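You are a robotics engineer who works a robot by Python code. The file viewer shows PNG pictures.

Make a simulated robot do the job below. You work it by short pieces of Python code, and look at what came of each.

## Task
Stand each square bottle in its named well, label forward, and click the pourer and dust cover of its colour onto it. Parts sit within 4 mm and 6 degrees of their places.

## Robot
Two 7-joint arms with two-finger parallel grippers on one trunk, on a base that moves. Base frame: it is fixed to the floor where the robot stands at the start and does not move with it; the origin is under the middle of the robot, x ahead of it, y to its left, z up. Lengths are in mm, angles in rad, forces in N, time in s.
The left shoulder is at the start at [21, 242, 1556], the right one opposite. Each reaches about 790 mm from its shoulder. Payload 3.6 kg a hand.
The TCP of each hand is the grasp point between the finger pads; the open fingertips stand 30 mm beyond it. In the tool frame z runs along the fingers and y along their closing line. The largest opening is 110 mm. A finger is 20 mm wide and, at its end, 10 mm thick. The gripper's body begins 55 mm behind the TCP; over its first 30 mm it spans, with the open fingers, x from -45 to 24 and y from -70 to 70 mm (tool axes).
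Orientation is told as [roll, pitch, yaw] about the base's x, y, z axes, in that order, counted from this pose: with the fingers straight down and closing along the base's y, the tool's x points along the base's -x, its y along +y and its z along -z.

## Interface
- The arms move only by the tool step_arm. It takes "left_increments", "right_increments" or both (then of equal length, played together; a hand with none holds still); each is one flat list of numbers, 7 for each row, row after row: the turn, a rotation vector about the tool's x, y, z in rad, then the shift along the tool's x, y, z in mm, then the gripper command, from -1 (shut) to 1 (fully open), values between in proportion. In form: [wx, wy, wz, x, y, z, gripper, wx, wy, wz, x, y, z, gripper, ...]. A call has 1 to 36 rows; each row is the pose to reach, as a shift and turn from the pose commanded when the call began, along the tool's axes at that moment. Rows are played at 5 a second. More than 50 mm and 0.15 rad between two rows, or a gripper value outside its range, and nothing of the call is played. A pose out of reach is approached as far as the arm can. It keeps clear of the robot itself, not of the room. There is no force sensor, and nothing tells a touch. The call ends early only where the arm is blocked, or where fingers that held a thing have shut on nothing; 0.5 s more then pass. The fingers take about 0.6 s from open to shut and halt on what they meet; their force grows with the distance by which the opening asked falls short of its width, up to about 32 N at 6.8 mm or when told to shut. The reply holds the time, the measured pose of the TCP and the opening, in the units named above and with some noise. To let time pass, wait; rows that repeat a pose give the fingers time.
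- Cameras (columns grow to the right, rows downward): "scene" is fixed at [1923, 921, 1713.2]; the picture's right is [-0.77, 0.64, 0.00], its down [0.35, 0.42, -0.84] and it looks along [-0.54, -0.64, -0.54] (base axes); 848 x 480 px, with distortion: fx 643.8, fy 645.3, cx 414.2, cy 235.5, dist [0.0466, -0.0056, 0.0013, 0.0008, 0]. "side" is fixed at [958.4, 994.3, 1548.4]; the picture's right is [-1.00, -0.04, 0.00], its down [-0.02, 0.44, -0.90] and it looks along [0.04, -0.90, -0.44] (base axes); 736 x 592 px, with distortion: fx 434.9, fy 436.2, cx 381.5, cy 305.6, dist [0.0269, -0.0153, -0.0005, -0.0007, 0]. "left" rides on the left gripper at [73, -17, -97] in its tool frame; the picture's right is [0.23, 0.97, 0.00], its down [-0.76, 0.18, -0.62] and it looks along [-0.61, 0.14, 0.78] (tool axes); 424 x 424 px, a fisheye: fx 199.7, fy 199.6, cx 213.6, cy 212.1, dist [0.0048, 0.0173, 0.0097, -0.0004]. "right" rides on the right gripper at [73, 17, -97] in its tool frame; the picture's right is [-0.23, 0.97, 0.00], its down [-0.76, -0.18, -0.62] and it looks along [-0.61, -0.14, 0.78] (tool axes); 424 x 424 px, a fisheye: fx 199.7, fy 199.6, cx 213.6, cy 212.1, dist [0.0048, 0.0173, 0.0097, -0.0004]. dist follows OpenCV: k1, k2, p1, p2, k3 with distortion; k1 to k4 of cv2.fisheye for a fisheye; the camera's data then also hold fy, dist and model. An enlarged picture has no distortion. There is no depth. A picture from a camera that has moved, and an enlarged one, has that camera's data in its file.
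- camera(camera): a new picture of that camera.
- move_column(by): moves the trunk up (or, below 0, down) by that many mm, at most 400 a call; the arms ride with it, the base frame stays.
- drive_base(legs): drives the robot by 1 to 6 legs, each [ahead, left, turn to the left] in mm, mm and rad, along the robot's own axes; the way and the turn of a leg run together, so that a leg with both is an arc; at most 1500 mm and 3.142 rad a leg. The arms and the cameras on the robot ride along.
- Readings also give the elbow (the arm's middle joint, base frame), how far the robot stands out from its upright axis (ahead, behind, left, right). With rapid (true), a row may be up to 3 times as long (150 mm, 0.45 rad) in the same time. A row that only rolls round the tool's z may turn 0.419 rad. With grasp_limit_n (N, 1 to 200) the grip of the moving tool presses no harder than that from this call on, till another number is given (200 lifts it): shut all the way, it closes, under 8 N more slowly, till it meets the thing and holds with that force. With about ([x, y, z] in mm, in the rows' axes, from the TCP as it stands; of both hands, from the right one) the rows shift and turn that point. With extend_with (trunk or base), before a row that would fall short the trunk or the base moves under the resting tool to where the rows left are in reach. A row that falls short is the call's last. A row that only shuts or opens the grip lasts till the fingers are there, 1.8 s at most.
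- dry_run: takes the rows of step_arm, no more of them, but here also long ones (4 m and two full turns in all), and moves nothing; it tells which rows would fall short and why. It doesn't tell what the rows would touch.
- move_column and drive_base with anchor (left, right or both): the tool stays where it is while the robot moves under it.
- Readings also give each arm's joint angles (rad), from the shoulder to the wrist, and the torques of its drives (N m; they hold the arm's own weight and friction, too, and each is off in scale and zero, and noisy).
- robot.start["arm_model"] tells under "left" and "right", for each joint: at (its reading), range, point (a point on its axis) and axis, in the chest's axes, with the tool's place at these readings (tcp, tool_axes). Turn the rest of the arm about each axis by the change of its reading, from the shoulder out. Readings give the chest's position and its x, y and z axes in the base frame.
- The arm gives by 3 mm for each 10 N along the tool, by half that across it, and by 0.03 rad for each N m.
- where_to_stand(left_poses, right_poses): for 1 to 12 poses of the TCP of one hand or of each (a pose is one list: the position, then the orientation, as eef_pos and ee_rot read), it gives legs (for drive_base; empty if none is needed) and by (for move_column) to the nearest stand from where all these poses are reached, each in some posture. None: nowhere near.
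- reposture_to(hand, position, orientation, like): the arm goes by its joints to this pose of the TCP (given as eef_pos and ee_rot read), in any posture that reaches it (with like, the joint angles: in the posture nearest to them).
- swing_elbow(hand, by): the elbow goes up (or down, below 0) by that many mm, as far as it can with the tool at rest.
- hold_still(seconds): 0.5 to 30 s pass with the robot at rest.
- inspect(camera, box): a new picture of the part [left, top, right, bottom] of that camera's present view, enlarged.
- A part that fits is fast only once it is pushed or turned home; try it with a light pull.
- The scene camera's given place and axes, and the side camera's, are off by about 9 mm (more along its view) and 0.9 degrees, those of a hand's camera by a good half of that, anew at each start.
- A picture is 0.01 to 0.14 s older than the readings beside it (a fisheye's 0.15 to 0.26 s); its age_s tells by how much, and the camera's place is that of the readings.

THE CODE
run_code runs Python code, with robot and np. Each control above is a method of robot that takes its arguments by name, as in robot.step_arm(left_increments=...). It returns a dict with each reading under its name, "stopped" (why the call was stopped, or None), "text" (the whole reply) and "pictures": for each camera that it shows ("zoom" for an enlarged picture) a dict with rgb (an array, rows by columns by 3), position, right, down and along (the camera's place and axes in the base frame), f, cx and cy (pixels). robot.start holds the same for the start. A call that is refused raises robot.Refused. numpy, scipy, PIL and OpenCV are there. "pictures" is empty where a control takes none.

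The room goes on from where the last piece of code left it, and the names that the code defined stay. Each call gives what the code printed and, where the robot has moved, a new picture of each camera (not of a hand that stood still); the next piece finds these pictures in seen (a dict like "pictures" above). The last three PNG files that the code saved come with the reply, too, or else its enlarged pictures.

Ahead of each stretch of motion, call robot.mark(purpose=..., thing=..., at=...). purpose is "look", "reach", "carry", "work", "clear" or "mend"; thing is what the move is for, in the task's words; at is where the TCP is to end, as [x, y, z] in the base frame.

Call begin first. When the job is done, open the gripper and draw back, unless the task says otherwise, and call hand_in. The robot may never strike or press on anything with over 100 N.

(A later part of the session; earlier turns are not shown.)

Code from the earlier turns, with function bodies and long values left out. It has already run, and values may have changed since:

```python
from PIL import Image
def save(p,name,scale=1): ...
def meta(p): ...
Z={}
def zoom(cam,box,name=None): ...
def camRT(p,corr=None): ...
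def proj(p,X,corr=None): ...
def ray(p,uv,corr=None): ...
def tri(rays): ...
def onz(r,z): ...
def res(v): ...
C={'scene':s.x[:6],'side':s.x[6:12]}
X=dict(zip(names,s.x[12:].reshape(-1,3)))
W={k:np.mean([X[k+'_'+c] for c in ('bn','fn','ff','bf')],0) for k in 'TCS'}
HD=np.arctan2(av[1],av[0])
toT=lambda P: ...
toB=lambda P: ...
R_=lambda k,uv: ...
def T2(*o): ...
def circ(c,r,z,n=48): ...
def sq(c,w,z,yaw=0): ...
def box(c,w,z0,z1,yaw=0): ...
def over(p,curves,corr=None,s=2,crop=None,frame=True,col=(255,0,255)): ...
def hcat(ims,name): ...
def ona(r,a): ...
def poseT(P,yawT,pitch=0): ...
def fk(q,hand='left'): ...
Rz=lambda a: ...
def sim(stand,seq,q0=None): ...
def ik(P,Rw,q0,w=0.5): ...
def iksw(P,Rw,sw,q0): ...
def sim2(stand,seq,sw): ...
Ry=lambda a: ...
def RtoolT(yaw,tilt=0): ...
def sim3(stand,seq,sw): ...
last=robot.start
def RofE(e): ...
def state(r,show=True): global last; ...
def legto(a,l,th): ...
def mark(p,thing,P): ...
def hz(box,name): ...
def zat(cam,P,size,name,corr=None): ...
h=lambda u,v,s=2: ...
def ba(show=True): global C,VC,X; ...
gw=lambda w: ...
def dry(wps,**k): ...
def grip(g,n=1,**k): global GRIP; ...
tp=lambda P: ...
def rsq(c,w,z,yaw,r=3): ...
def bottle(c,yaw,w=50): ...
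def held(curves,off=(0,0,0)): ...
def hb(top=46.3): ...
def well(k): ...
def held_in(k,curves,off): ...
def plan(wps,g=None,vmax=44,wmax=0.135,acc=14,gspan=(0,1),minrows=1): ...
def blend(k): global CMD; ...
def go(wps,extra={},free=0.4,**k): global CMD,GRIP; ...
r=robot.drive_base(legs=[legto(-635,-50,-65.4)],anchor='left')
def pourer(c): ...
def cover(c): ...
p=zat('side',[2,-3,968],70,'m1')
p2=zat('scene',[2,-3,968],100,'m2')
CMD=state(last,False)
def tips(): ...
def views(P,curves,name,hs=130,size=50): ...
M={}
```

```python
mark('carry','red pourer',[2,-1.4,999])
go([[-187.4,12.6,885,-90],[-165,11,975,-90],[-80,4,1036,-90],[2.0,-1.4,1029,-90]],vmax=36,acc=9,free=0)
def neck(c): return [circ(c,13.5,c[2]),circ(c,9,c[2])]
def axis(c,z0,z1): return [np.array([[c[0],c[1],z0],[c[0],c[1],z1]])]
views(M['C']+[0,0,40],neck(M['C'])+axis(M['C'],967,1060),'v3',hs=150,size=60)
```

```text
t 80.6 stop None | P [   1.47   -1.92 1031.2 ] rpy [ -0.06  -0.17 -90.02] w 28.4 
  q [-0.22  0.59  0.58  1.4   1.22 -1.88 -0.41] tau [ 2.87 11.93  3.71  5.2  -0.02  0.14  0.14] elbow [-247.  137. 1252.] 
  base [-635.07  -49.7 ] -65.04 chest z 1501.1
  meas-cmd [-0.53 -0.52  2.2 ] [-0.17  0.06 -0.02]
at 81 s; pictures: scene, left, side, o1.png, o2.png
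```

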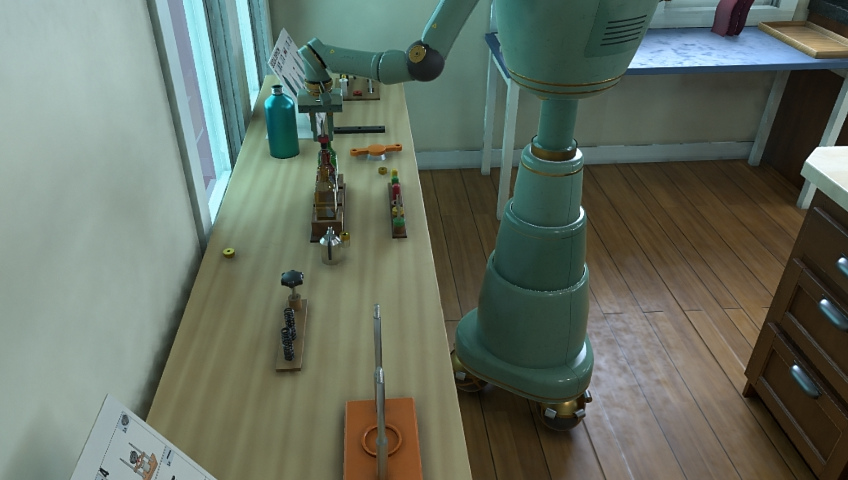

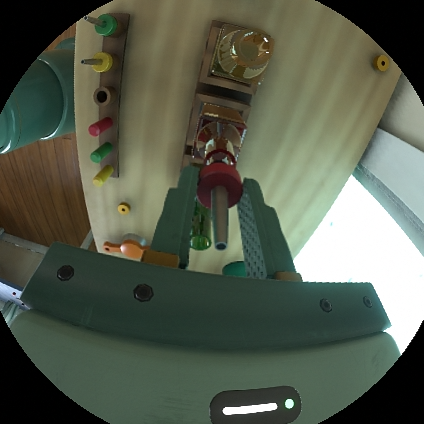

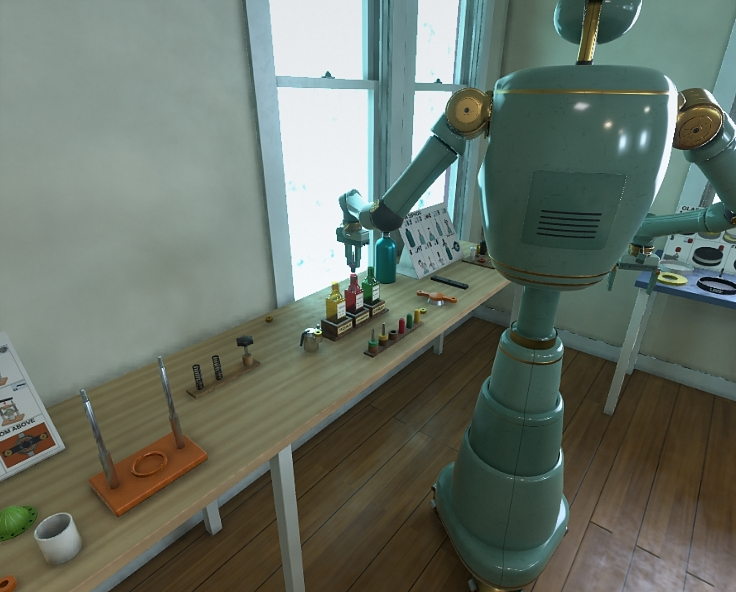

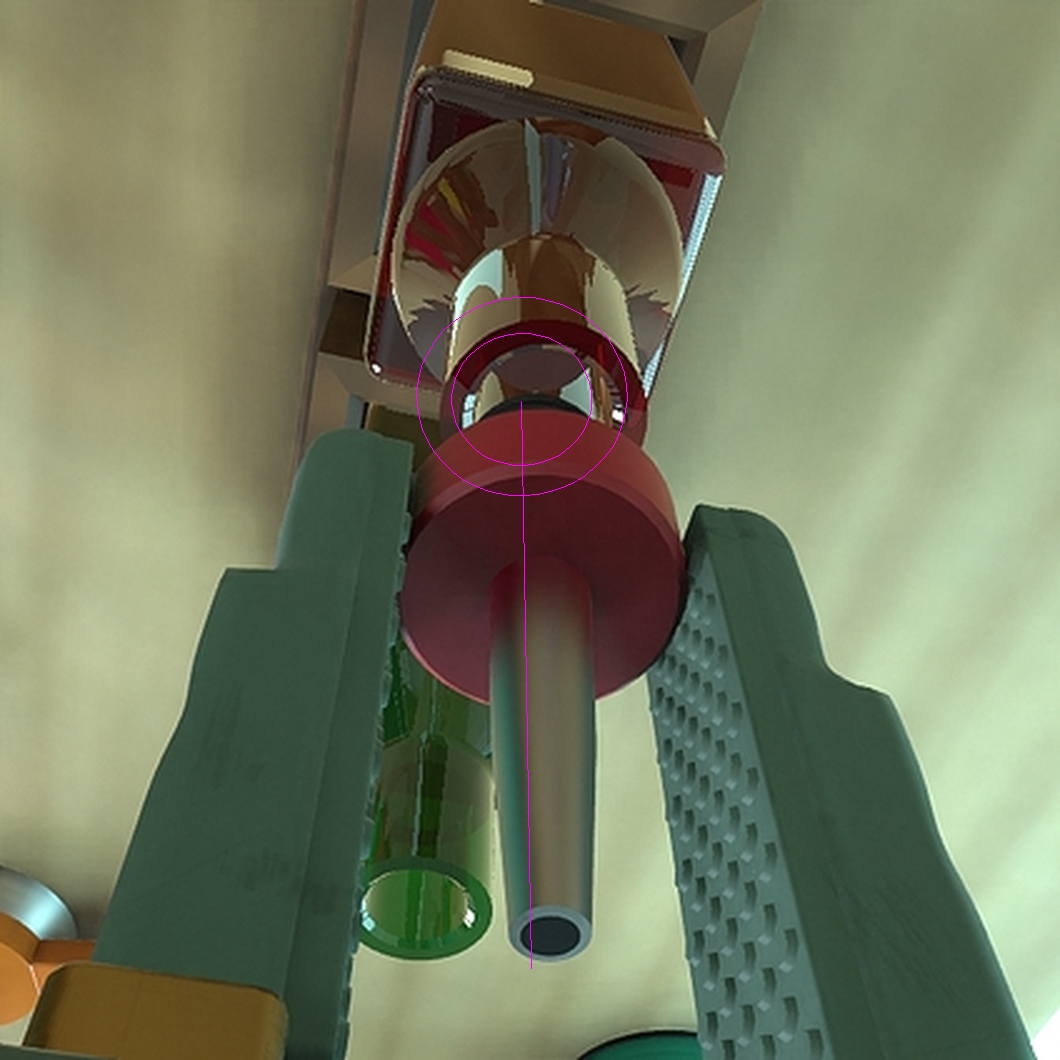

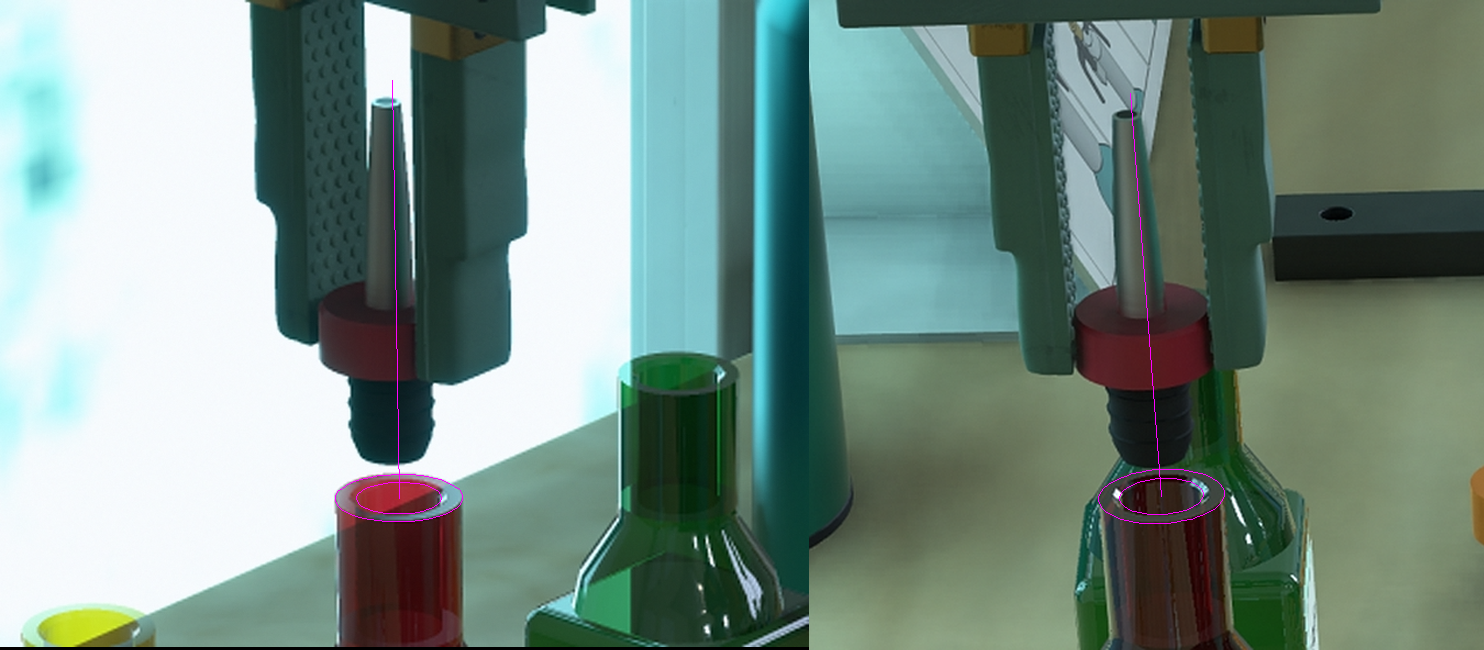

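```python
def TV(name,u1,u2):
    a=h(*u1,1.1);b=h(u2[0]-809+234,u2[1],1.35);return T2((name+'d',a),(name+'c',b))
print(TV('v3',(386,103),(1127,115)),TV('v3',(391.5,452),(1151,456)),TV('v3',(398.5,497.5),(1161.5,496.5)),M['C'])
def force(r0,r1):
    q=np.array(r1['left_joint angles']);J=np.array([(fk(q+1e-4*e)[0]-fk(q)[0])/1e-4/1000 for e in np.eye(7)])
    d=np.array(r1['left_joint torques'])-r0['left_joint torques']
    F=np.linalg.lstsq(J[:4],d[:4],rcond=None)[0];return Rz(r1['robot x, y, heading'][2]-HD)@F
```

```text
(array([   2.63,   -0.41, 1055.4 ]), [0.18, 0.18]) (array([  3.29,  -0.98, 977.12]), [0.19, 0.19]) (array([  1.75,  -1.29, 967.19]), [0.06, 0.06]) [  1.73  -1.48 967.07]
at 81 s; pictures: none, as the robot has not moved
```

```python
mark('work','red pourer',[1.7,-1.5,997])
rh=last
go([[0.7,-1.9,1022,-90],[0.7,-1.9,990.5,-90]],vmax=6,acc=3,free=0);print('F',force(rh,last))
seated=lambda c:pourer(c+[0,0,56])[:1]+[circ(c,15,c[2])]
views(M['C']+[0,0,25],seated(M['C']),'v4',hs=150,size=60)
```

```text
t 82.6 stop None | P [  2.2   -3.12 998.6 ] rpy [  0.06  -0.17 -90.02] w 28.4 
  q [-0.18  0.58  0.53  1.28  1.14 -1.74 -0.5 ] tau [ 0.41  5.83  0.22  0.5  -0.15  0.36  0.06] elbow [-247.  130. 1247.] 
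  base [-635.07  -49.7 ] -65.04 chest z 1501.2
  meas-cmd [ 1.5  -1.22  8.1 ] [-0.17 -0.06 -0.02]
F [  7.87  -3.09 -26.64]
at 83 s; pictures: scene, left, side, o1.png, o2.png
```

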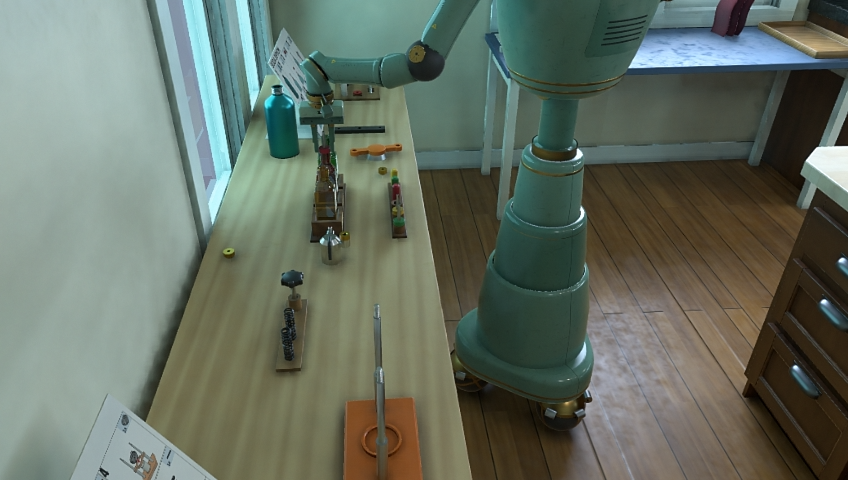

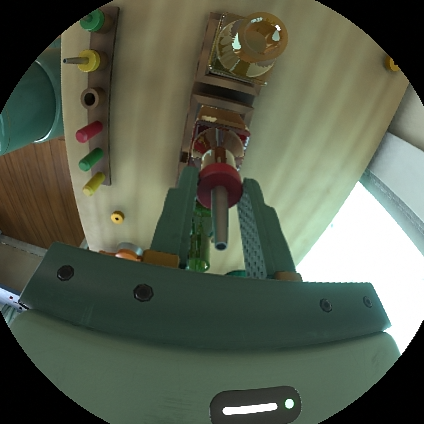

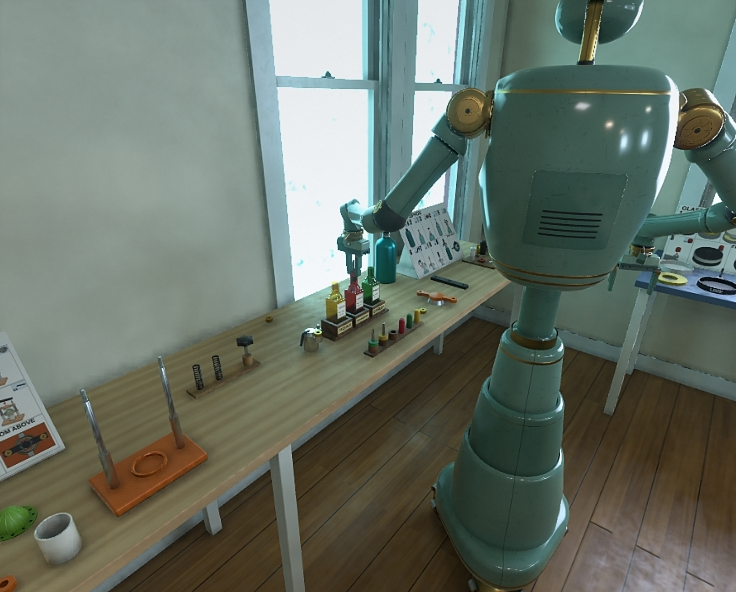

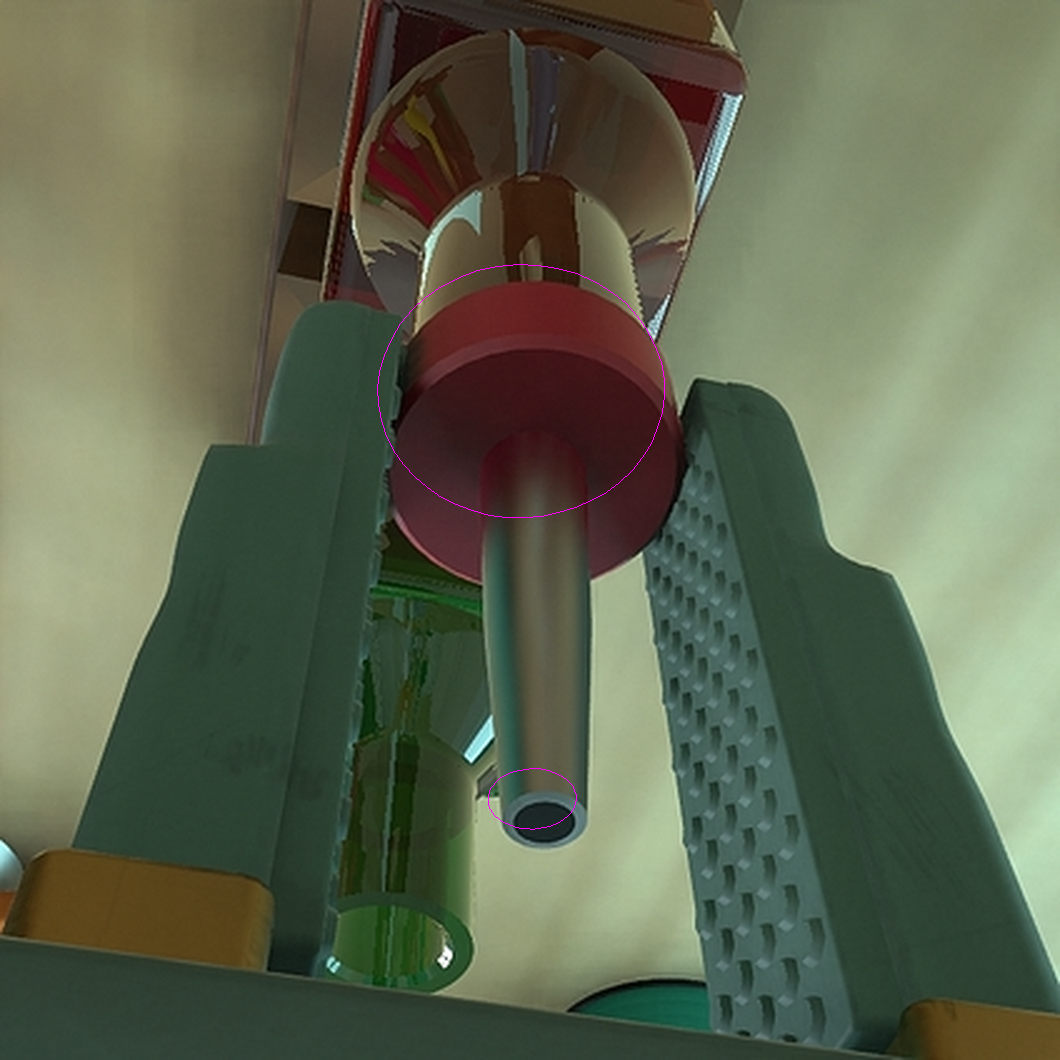

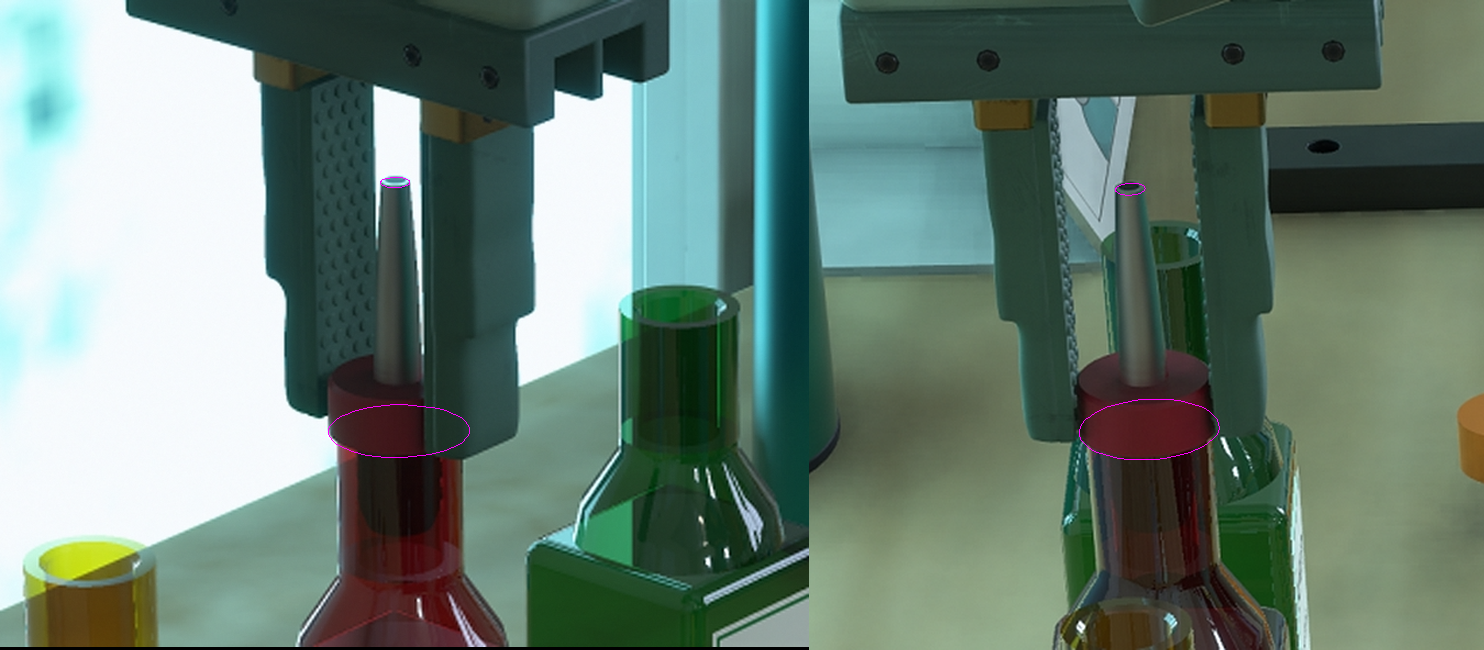

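```python
go([[0.7,-1.9,1001,-90]],vmax=5,acc=3,free=0);print('F',force(rh,last))
def views2(P,curves,name,size=60):
    b=zat('side',P,size*.8,name+'d');c=zat('scene',P,size*1.55,name+'c')
    hcat([over(b,curves,C['side'],1.1),over(c,curves,C['scene'],1.35,(174,0,674,482))],'o2.png')
views2(M['C']+[0,0,25],seated(M['C']),'v5')
```

```text
t 83.7 stop None | P [   0.5    -2.97 1000.  ] rpy [  0.06  -0.17 -90.02] w 28.4 
  q [-0.19  0.58  0.53  1.3   1.14 -1.75 -0.49] tau [ 3.84 12.61  3.93  5.56  0.03  0.05  0.04] elbow [-250.  132. 1248.] 
  base [-635.07  -49.7 ] -65.04 chest z 1500.6
  meas-cmd [-0.2  -1.07 -1.  ] [-0.17 -0.06 -0.02]
F [ 2.7  -1.35 -1.  ]
at 84 s; pictures: scene, side, o2.png
```

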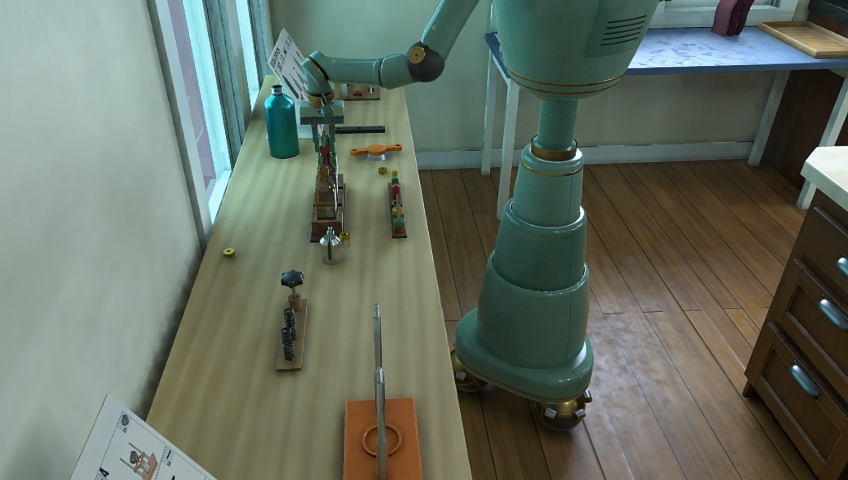

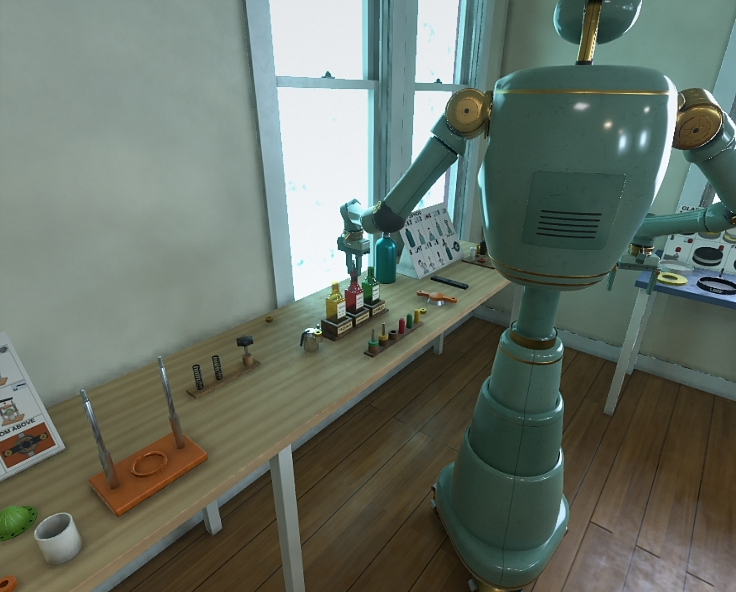

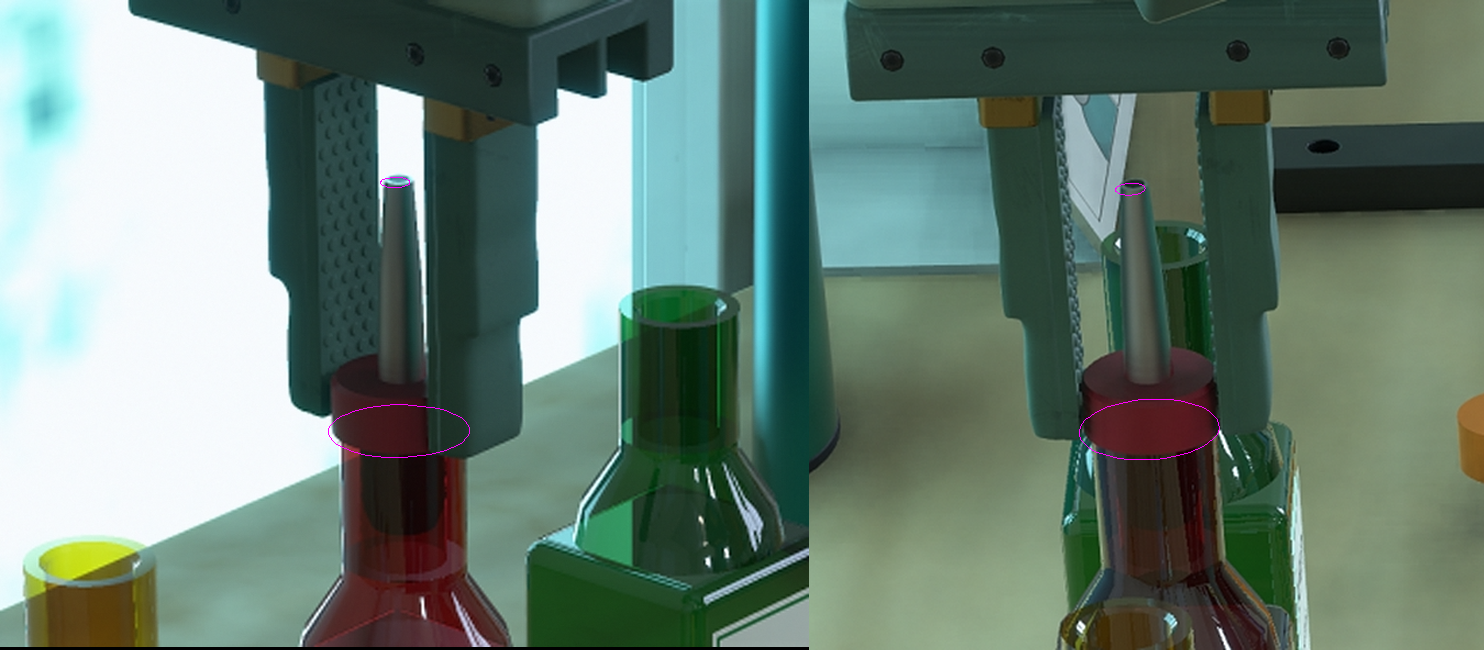

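```python
go([[1.2,-1.9,1005,-90]],vmax=5,acc=3,free=0);print('F',force(rh,last))
views2(M['C']+[0,0,25],seated(M['C']),'v6')
```

```text
t 84.5 stop None | P [   1.01   -2.12 1003.5 ] rpy [ -0.06  -0.29 -90.02] w 28.4 
  q [-0.2   0.58  0.54  1.32  1.16 -1.77 -0.48] tau [ 3.66 13.31  4.07  5.24  0.    0.03  0.12] elbow [-250.  130. 1248.] 
  base [-635.07  -49.7 ] -65.04 chest z 1500.7
  meas-cmd [-0.19 -0.22 -1.5 ] [-0.29  0.06 -0.02]
F [ 4.92 -0.59 -2.33]
at 85 s; pictures: scene, left, side, o2.png
```

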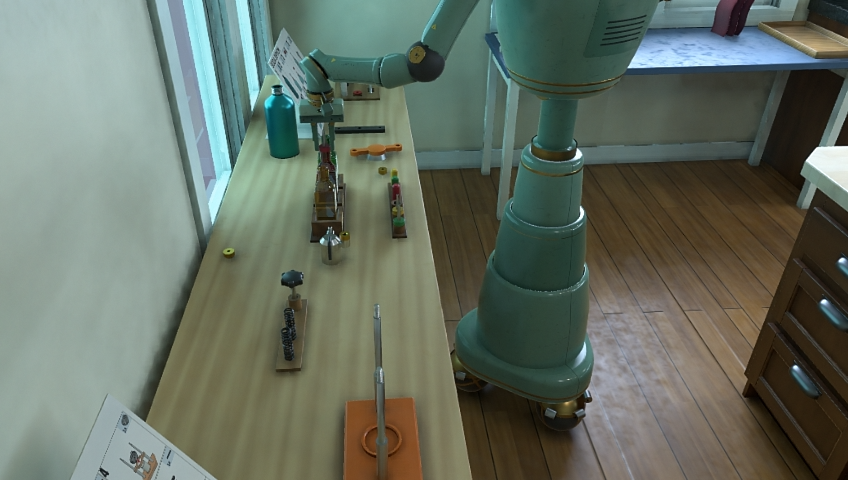

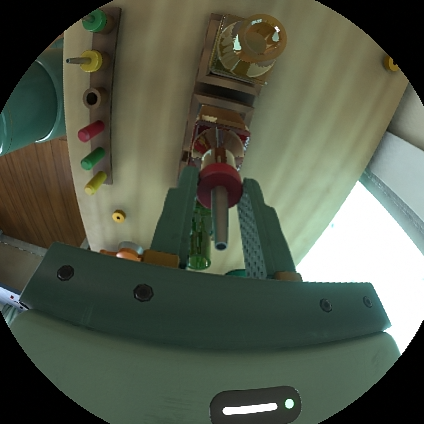

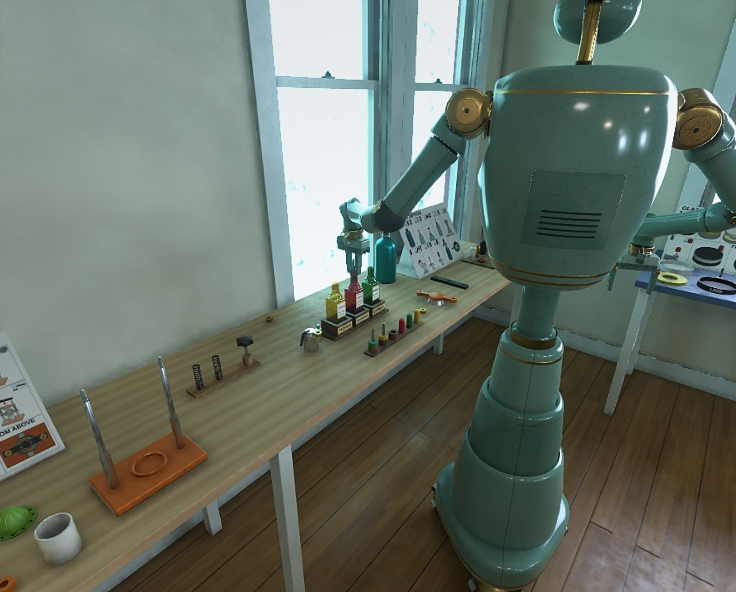

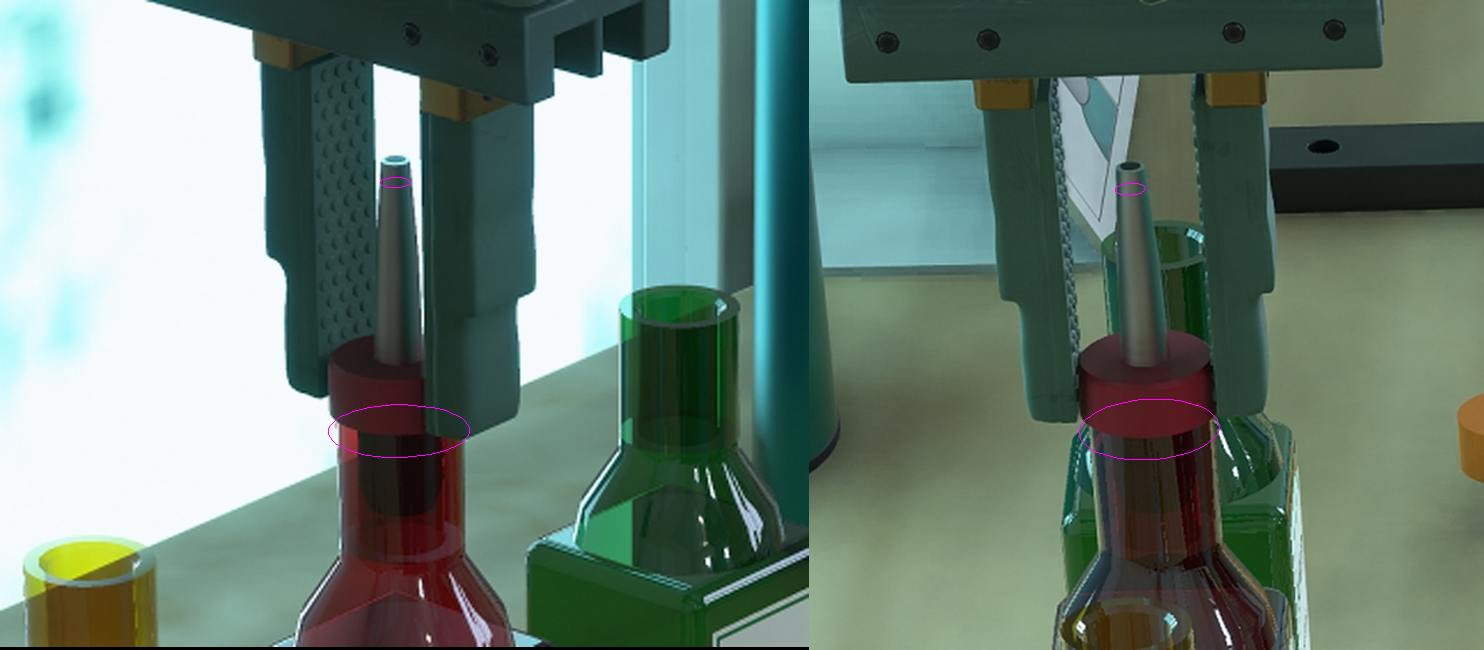

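```python
go([[1.2,-2.2,998,-90]],vmax=5,acc=4,free=0)
mark('clear','red pourer',[1,-2,1065])
grip(gw(52))
mark('reach','yellow pourer',[-187.8,67.5,843])
go([[1.2,-2.2,1045,-90],[-25,8,1070,-90],[-110,42,1025,-90],[-175,64,935,-90],[-187.6,67.5,895,-90],[-187.6,67.5,843,-90]],vmax=38,acc=10,free=0)
views([-188,67.5,835],pourer(toT(X['py']))[:3]+tips(),'v7')
```

```text
t 85.5 stop None | P [  0.89  -1.96 999.4 ] rpy [ -0.06  -0.29 -89.9 ] w 28.4 
  q [-0.19  0.58  0.53  1.29  1.14 -1.74 -0.49] tau [ 3.07 12.67  3.89  4.69 -0.16 -0.09  0.1 ] elbow [-250.  131. 1248.] 
  base [-635.07  -49.7 ] -65.04 chest z 1500.7
  meas-cmd [-0.31  0.24  1.4 ] [-0.29  0.06  0.09]
t 86.3 stop None | P [  0.28  -3.   998.8 ] rpy [  0.    -0.06 -90.08] w 52.6 
  q [-0.19  0.58  0.53  1.3   1.14 -1.75 -0.49] tau [ 4.13 12.71  3.14  5.07  0.01  0.02  0.14] elbow [-251.  128. 1246.] 
  base [-635.07  -49.7 ] -65.04 chest z 1500.6
t 89.5 stop None | P [-185.7    67.64  841.4 ] rpy [  0.    -0.06 -90.13] w 52.6 
  q [-0.45  0.19  0.48  1.26  0.76 -1.13 -0.76] tau [-1.87  6.04  1.95  4.27 -0.06  0.05  0.16] elbow [-386.  160. 1217.] 
  base [-635.07  -49.7 ] -65.04 chest z 1500.8
  meas-cmd [ 1.9   0.14 -1.6 ] [-0.06  0.   -0.13]
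at 90 s; pictures: scene, left, side, o1.png, o2.png
```

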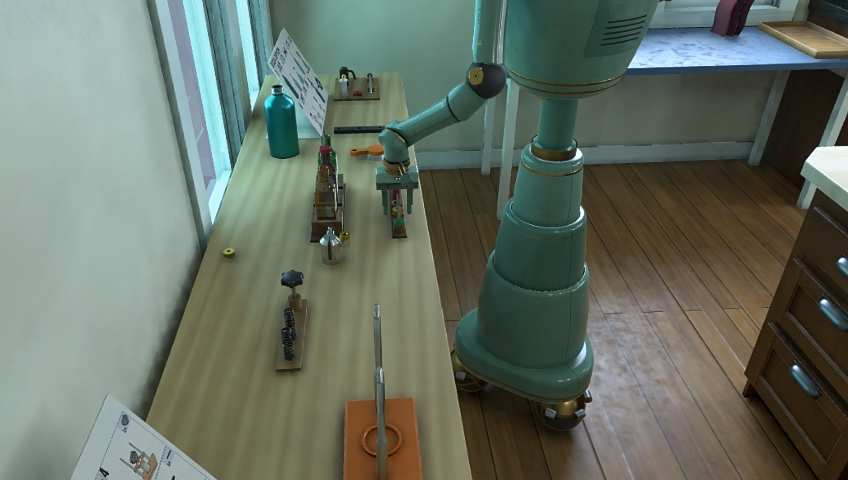

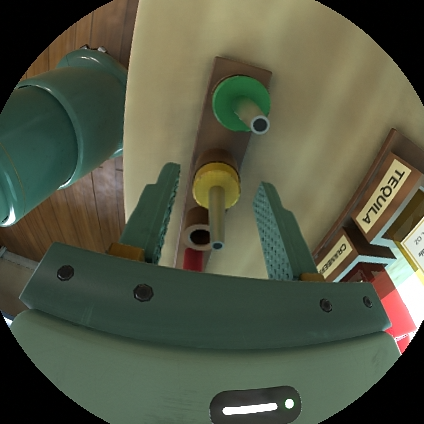

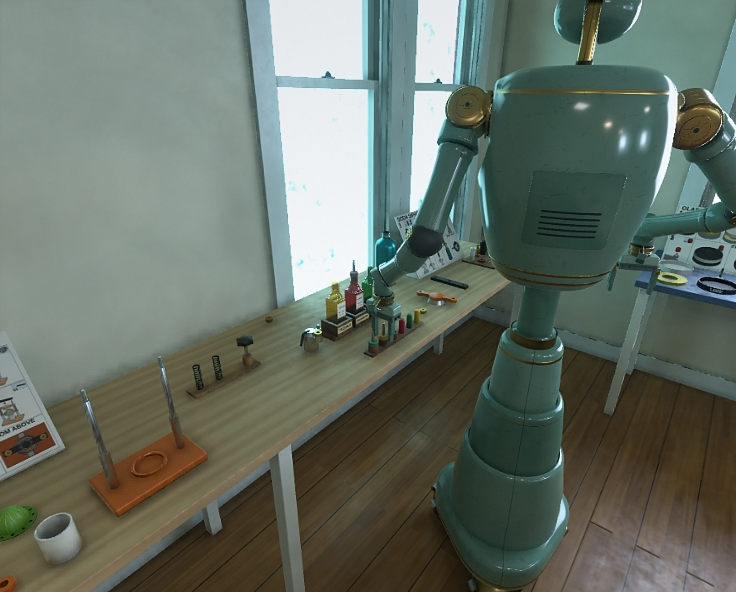

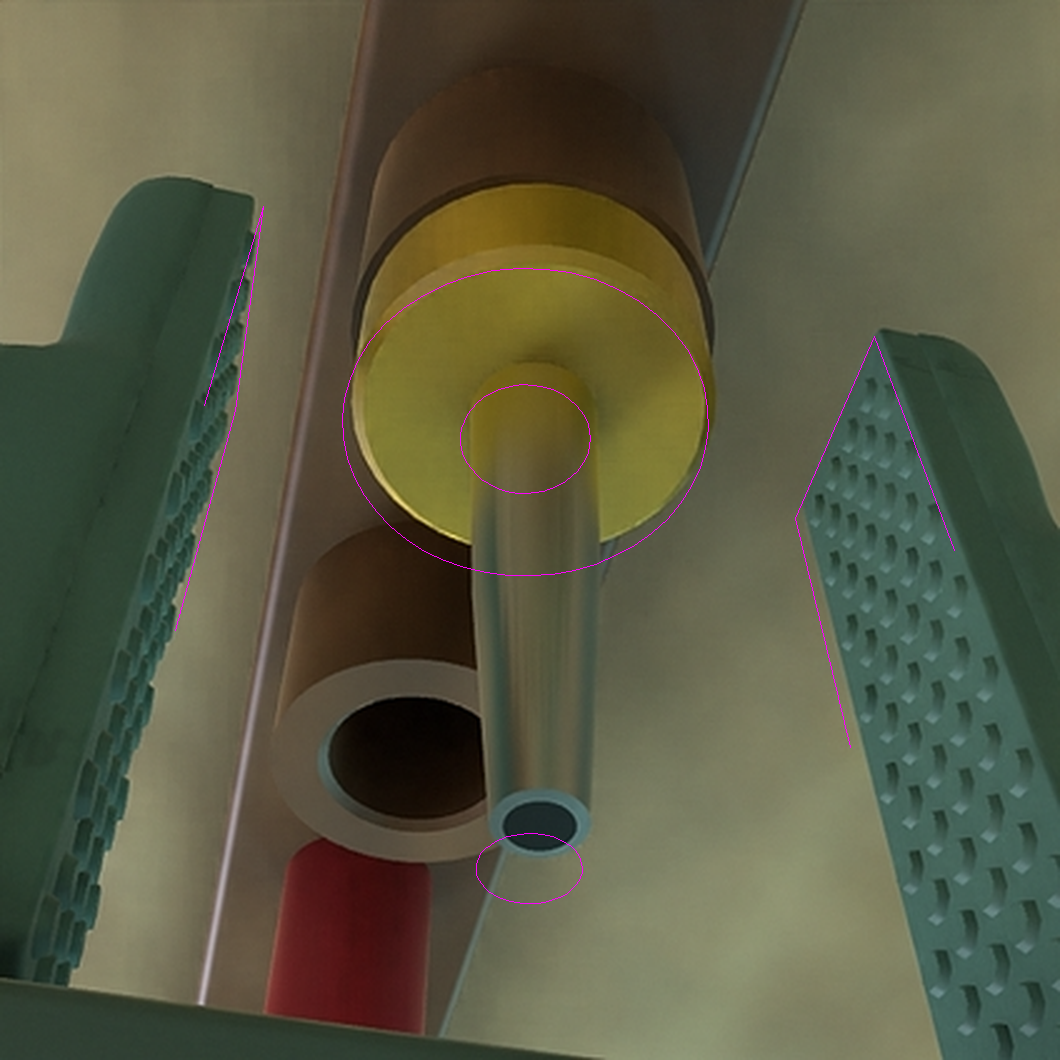

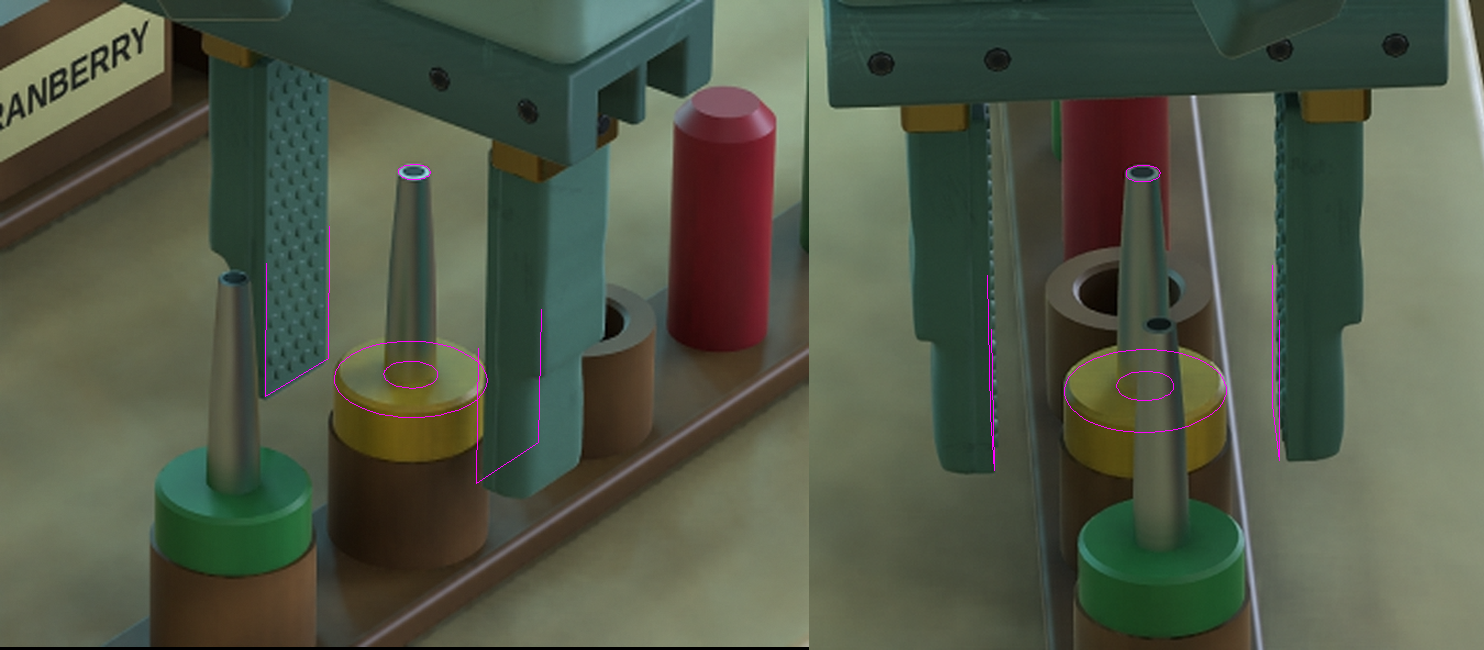

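```python
go([[-188.8,67.5,845.3,-90]],g=gw(38),free=0)
grip(-1)
if 27<last['left_gripper_width']<29.5:
    mark('carry','yellow pourer',[2.4,92.9,999])
    go([[-188.8,67.5,887,-90],[-165,70,975,-90],[-80,82,1034,-90],[1.0,92.4,1026,-90]],vmax=36,acc=9,free=0)
    views2(M['T']+[0,0,40],neck(M['T'])+axis(M['T'],967,1060),'v8')
```

```text
t 90.2 stop None | P [-187.92   66.8   844.3 ] rpy [  0.    -0.06 -90.08] w 37.8 
  q [-0.45  0.17  0.5   1.28  0.75 -1.16 -0.77] tau [-1.27  6.33  1.75  4.17 -0.02 -0.01  0.19] elbow [-392.  162. 1216.] 
  base [-635.07  -49.7 ] -65.04 chest z 1501.0
  meas-cmd [ 0.88 -0.7  -1.  ] [-0.06  0.   -0.08]
t 90.8 stop None | P [-187.72   66.7   843.9 ] rpy [  0.    -0.06 -90.08] w 28.4 
  q [-0.45  0.17  0.5   1.28  0.75 -1.15 -0.77] tau [-1.69  6.05  2.11  4.43  0.03  0.04  0.15] elbow [-391.  162. 1215.] 
  base [-635.07  -49.7 ] -65.04 chest z 1501.0
t 93.9 stop None | P [   0.28   92.55 1025.7 ] rpy [  0.    -0.06 -90.08] w 28.4 
  q [-0.42  0.59  0.75  1.38  1.27 -1.77 -0.61] tau [-0.09 11.64  4.11  4.76 -0.05  0.05  0.18] elbow [-268.  186. 1266.] 
  base [-635.07  -49.7 ] -65.04 chest z 1501.1
  meas-cmd [-0.72  0.15 -0.3 ] [-0.06  0.   -0.08]
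at 94 s; pictures: scene, left, side, o2.png
```

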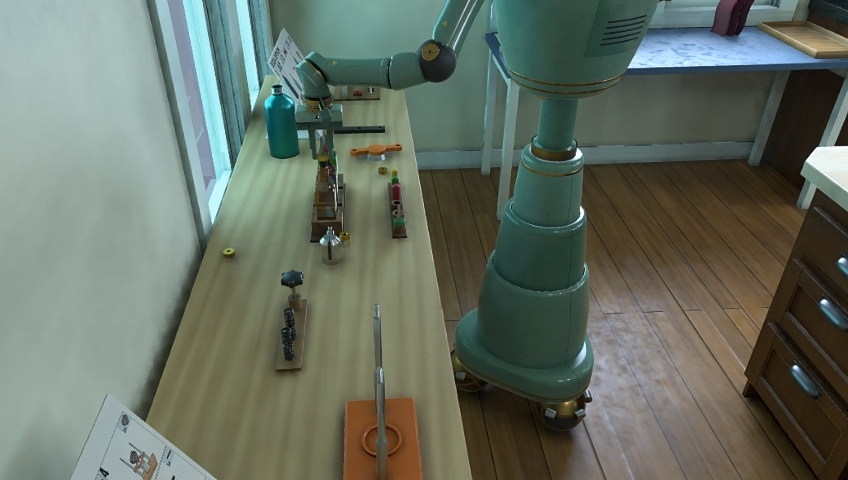

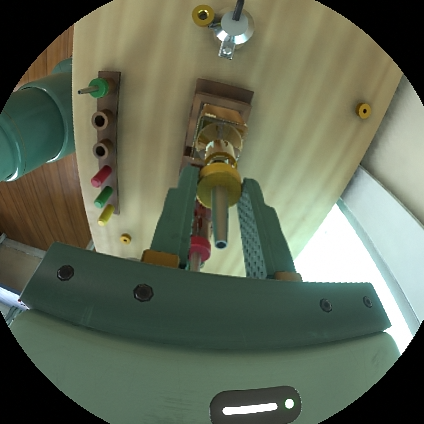

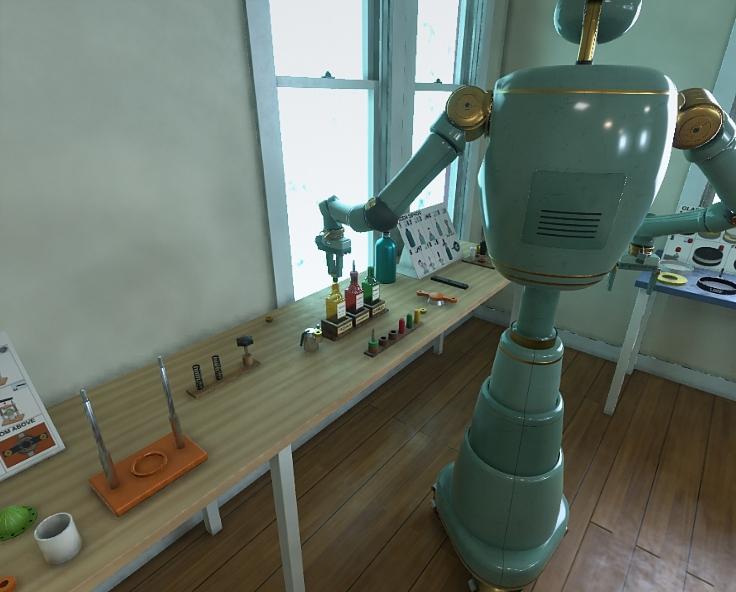

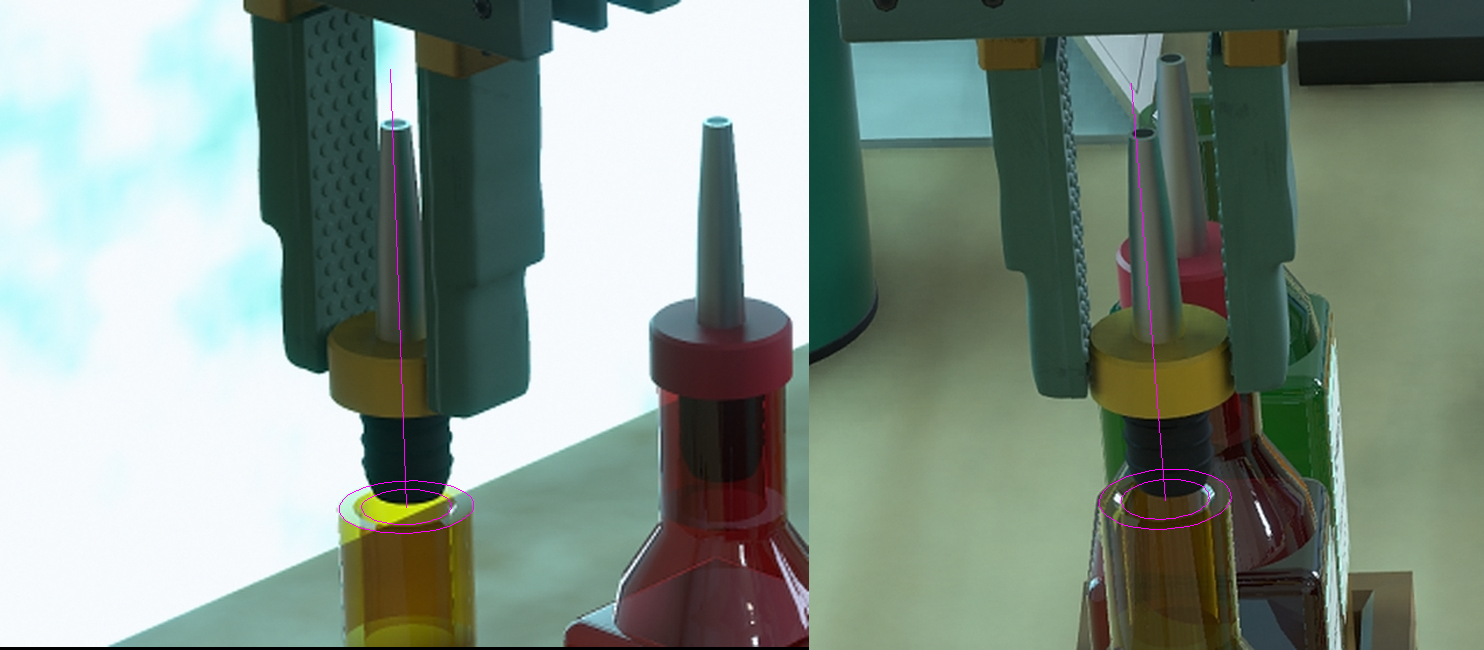

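```python
tp_,e=TV('v8',(395,124),(1142,133));ck,e2=TV('v8',(408.5,489),(1171,484));print(tp_,e,ck,e2,M['T'])
print('red tip',TV('v8',(717,122),(1170.5,59)))
d=M['T'][:2]-ck[:2];c0=CMD[0].copy();seat=c0[2]-(tp_[2]-56-M['T'][2]);print(d,seat)
assert np.linalg.norm(d)<2.5
mark('work','yellow pourer',[2.4,92.9,999]);rh=last
xy=c0[:2]+d*0.8
go([[*xy,c0[2]-3,-90],[*xy,seat-7.5,-90]],vmax=6,acc=3,free=0);print('F',force(rh,last))
views2(M['T']+[0,0,25],seated(M['T']),'v9');Image.open('o2.png').save('o1.png')
go([[*xy,seat+5,-90]],vmax=5,acc=3,free=0)
views2(M['T']+[0,0,25],seated(M['T']),'v10')
```

```text
[   1.02   93.6  1049.39] [0.14, 0.14] [  0.88  93.79 971.46] [0.33, 0.33] [  2.36  92.91 967.23]
red tip (array([   0.98,   -1.13, 1023.53]), [0.14, 0.14])
[ 1.47 -0.88] 999.8405847795876
t 95.6 stop None | P [   2.42   91.61 1000.3 ] rpy [  0.11   0.06 -90.13] w 28.4 
  q [-0.37  0.59  0.71  1.26  1.2  -1.67 -0.7 ] tau [-0.23  5.91  0.73  1.53  0.34  0.49  0.12] elbow [-261.  174. 1263.] 
  base [-635.13  -49.62] -65.04 chest z 1501.8
  meas-cmd [ 0.24 -0.09  7.96] [ 0.06 -0.11 -0.13]
F [  5.84  -2.96 -22.21]
t 96.9 stop None | P [   2.75   90.62 1005.2 ] rpy [ -0.11  -0.06 -90.08] w 28.4 
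  q [-0.37  0.58  0.73  1.29  1.21 -1.71 -0.68] tau [ 0.66 13.95  4.28  5.4   0.1   0.02  0.19] elbow [-267.  178. 1261.] 
  base [-635.07  -49.7 ] -65.04 chest z 1500.0
  meas-cmd [ 0.57 -1.08  0.36] [-0.06  0.11 -0.08]
at 97 s; pictures: scene, left, side, o1.png, o2.png
```

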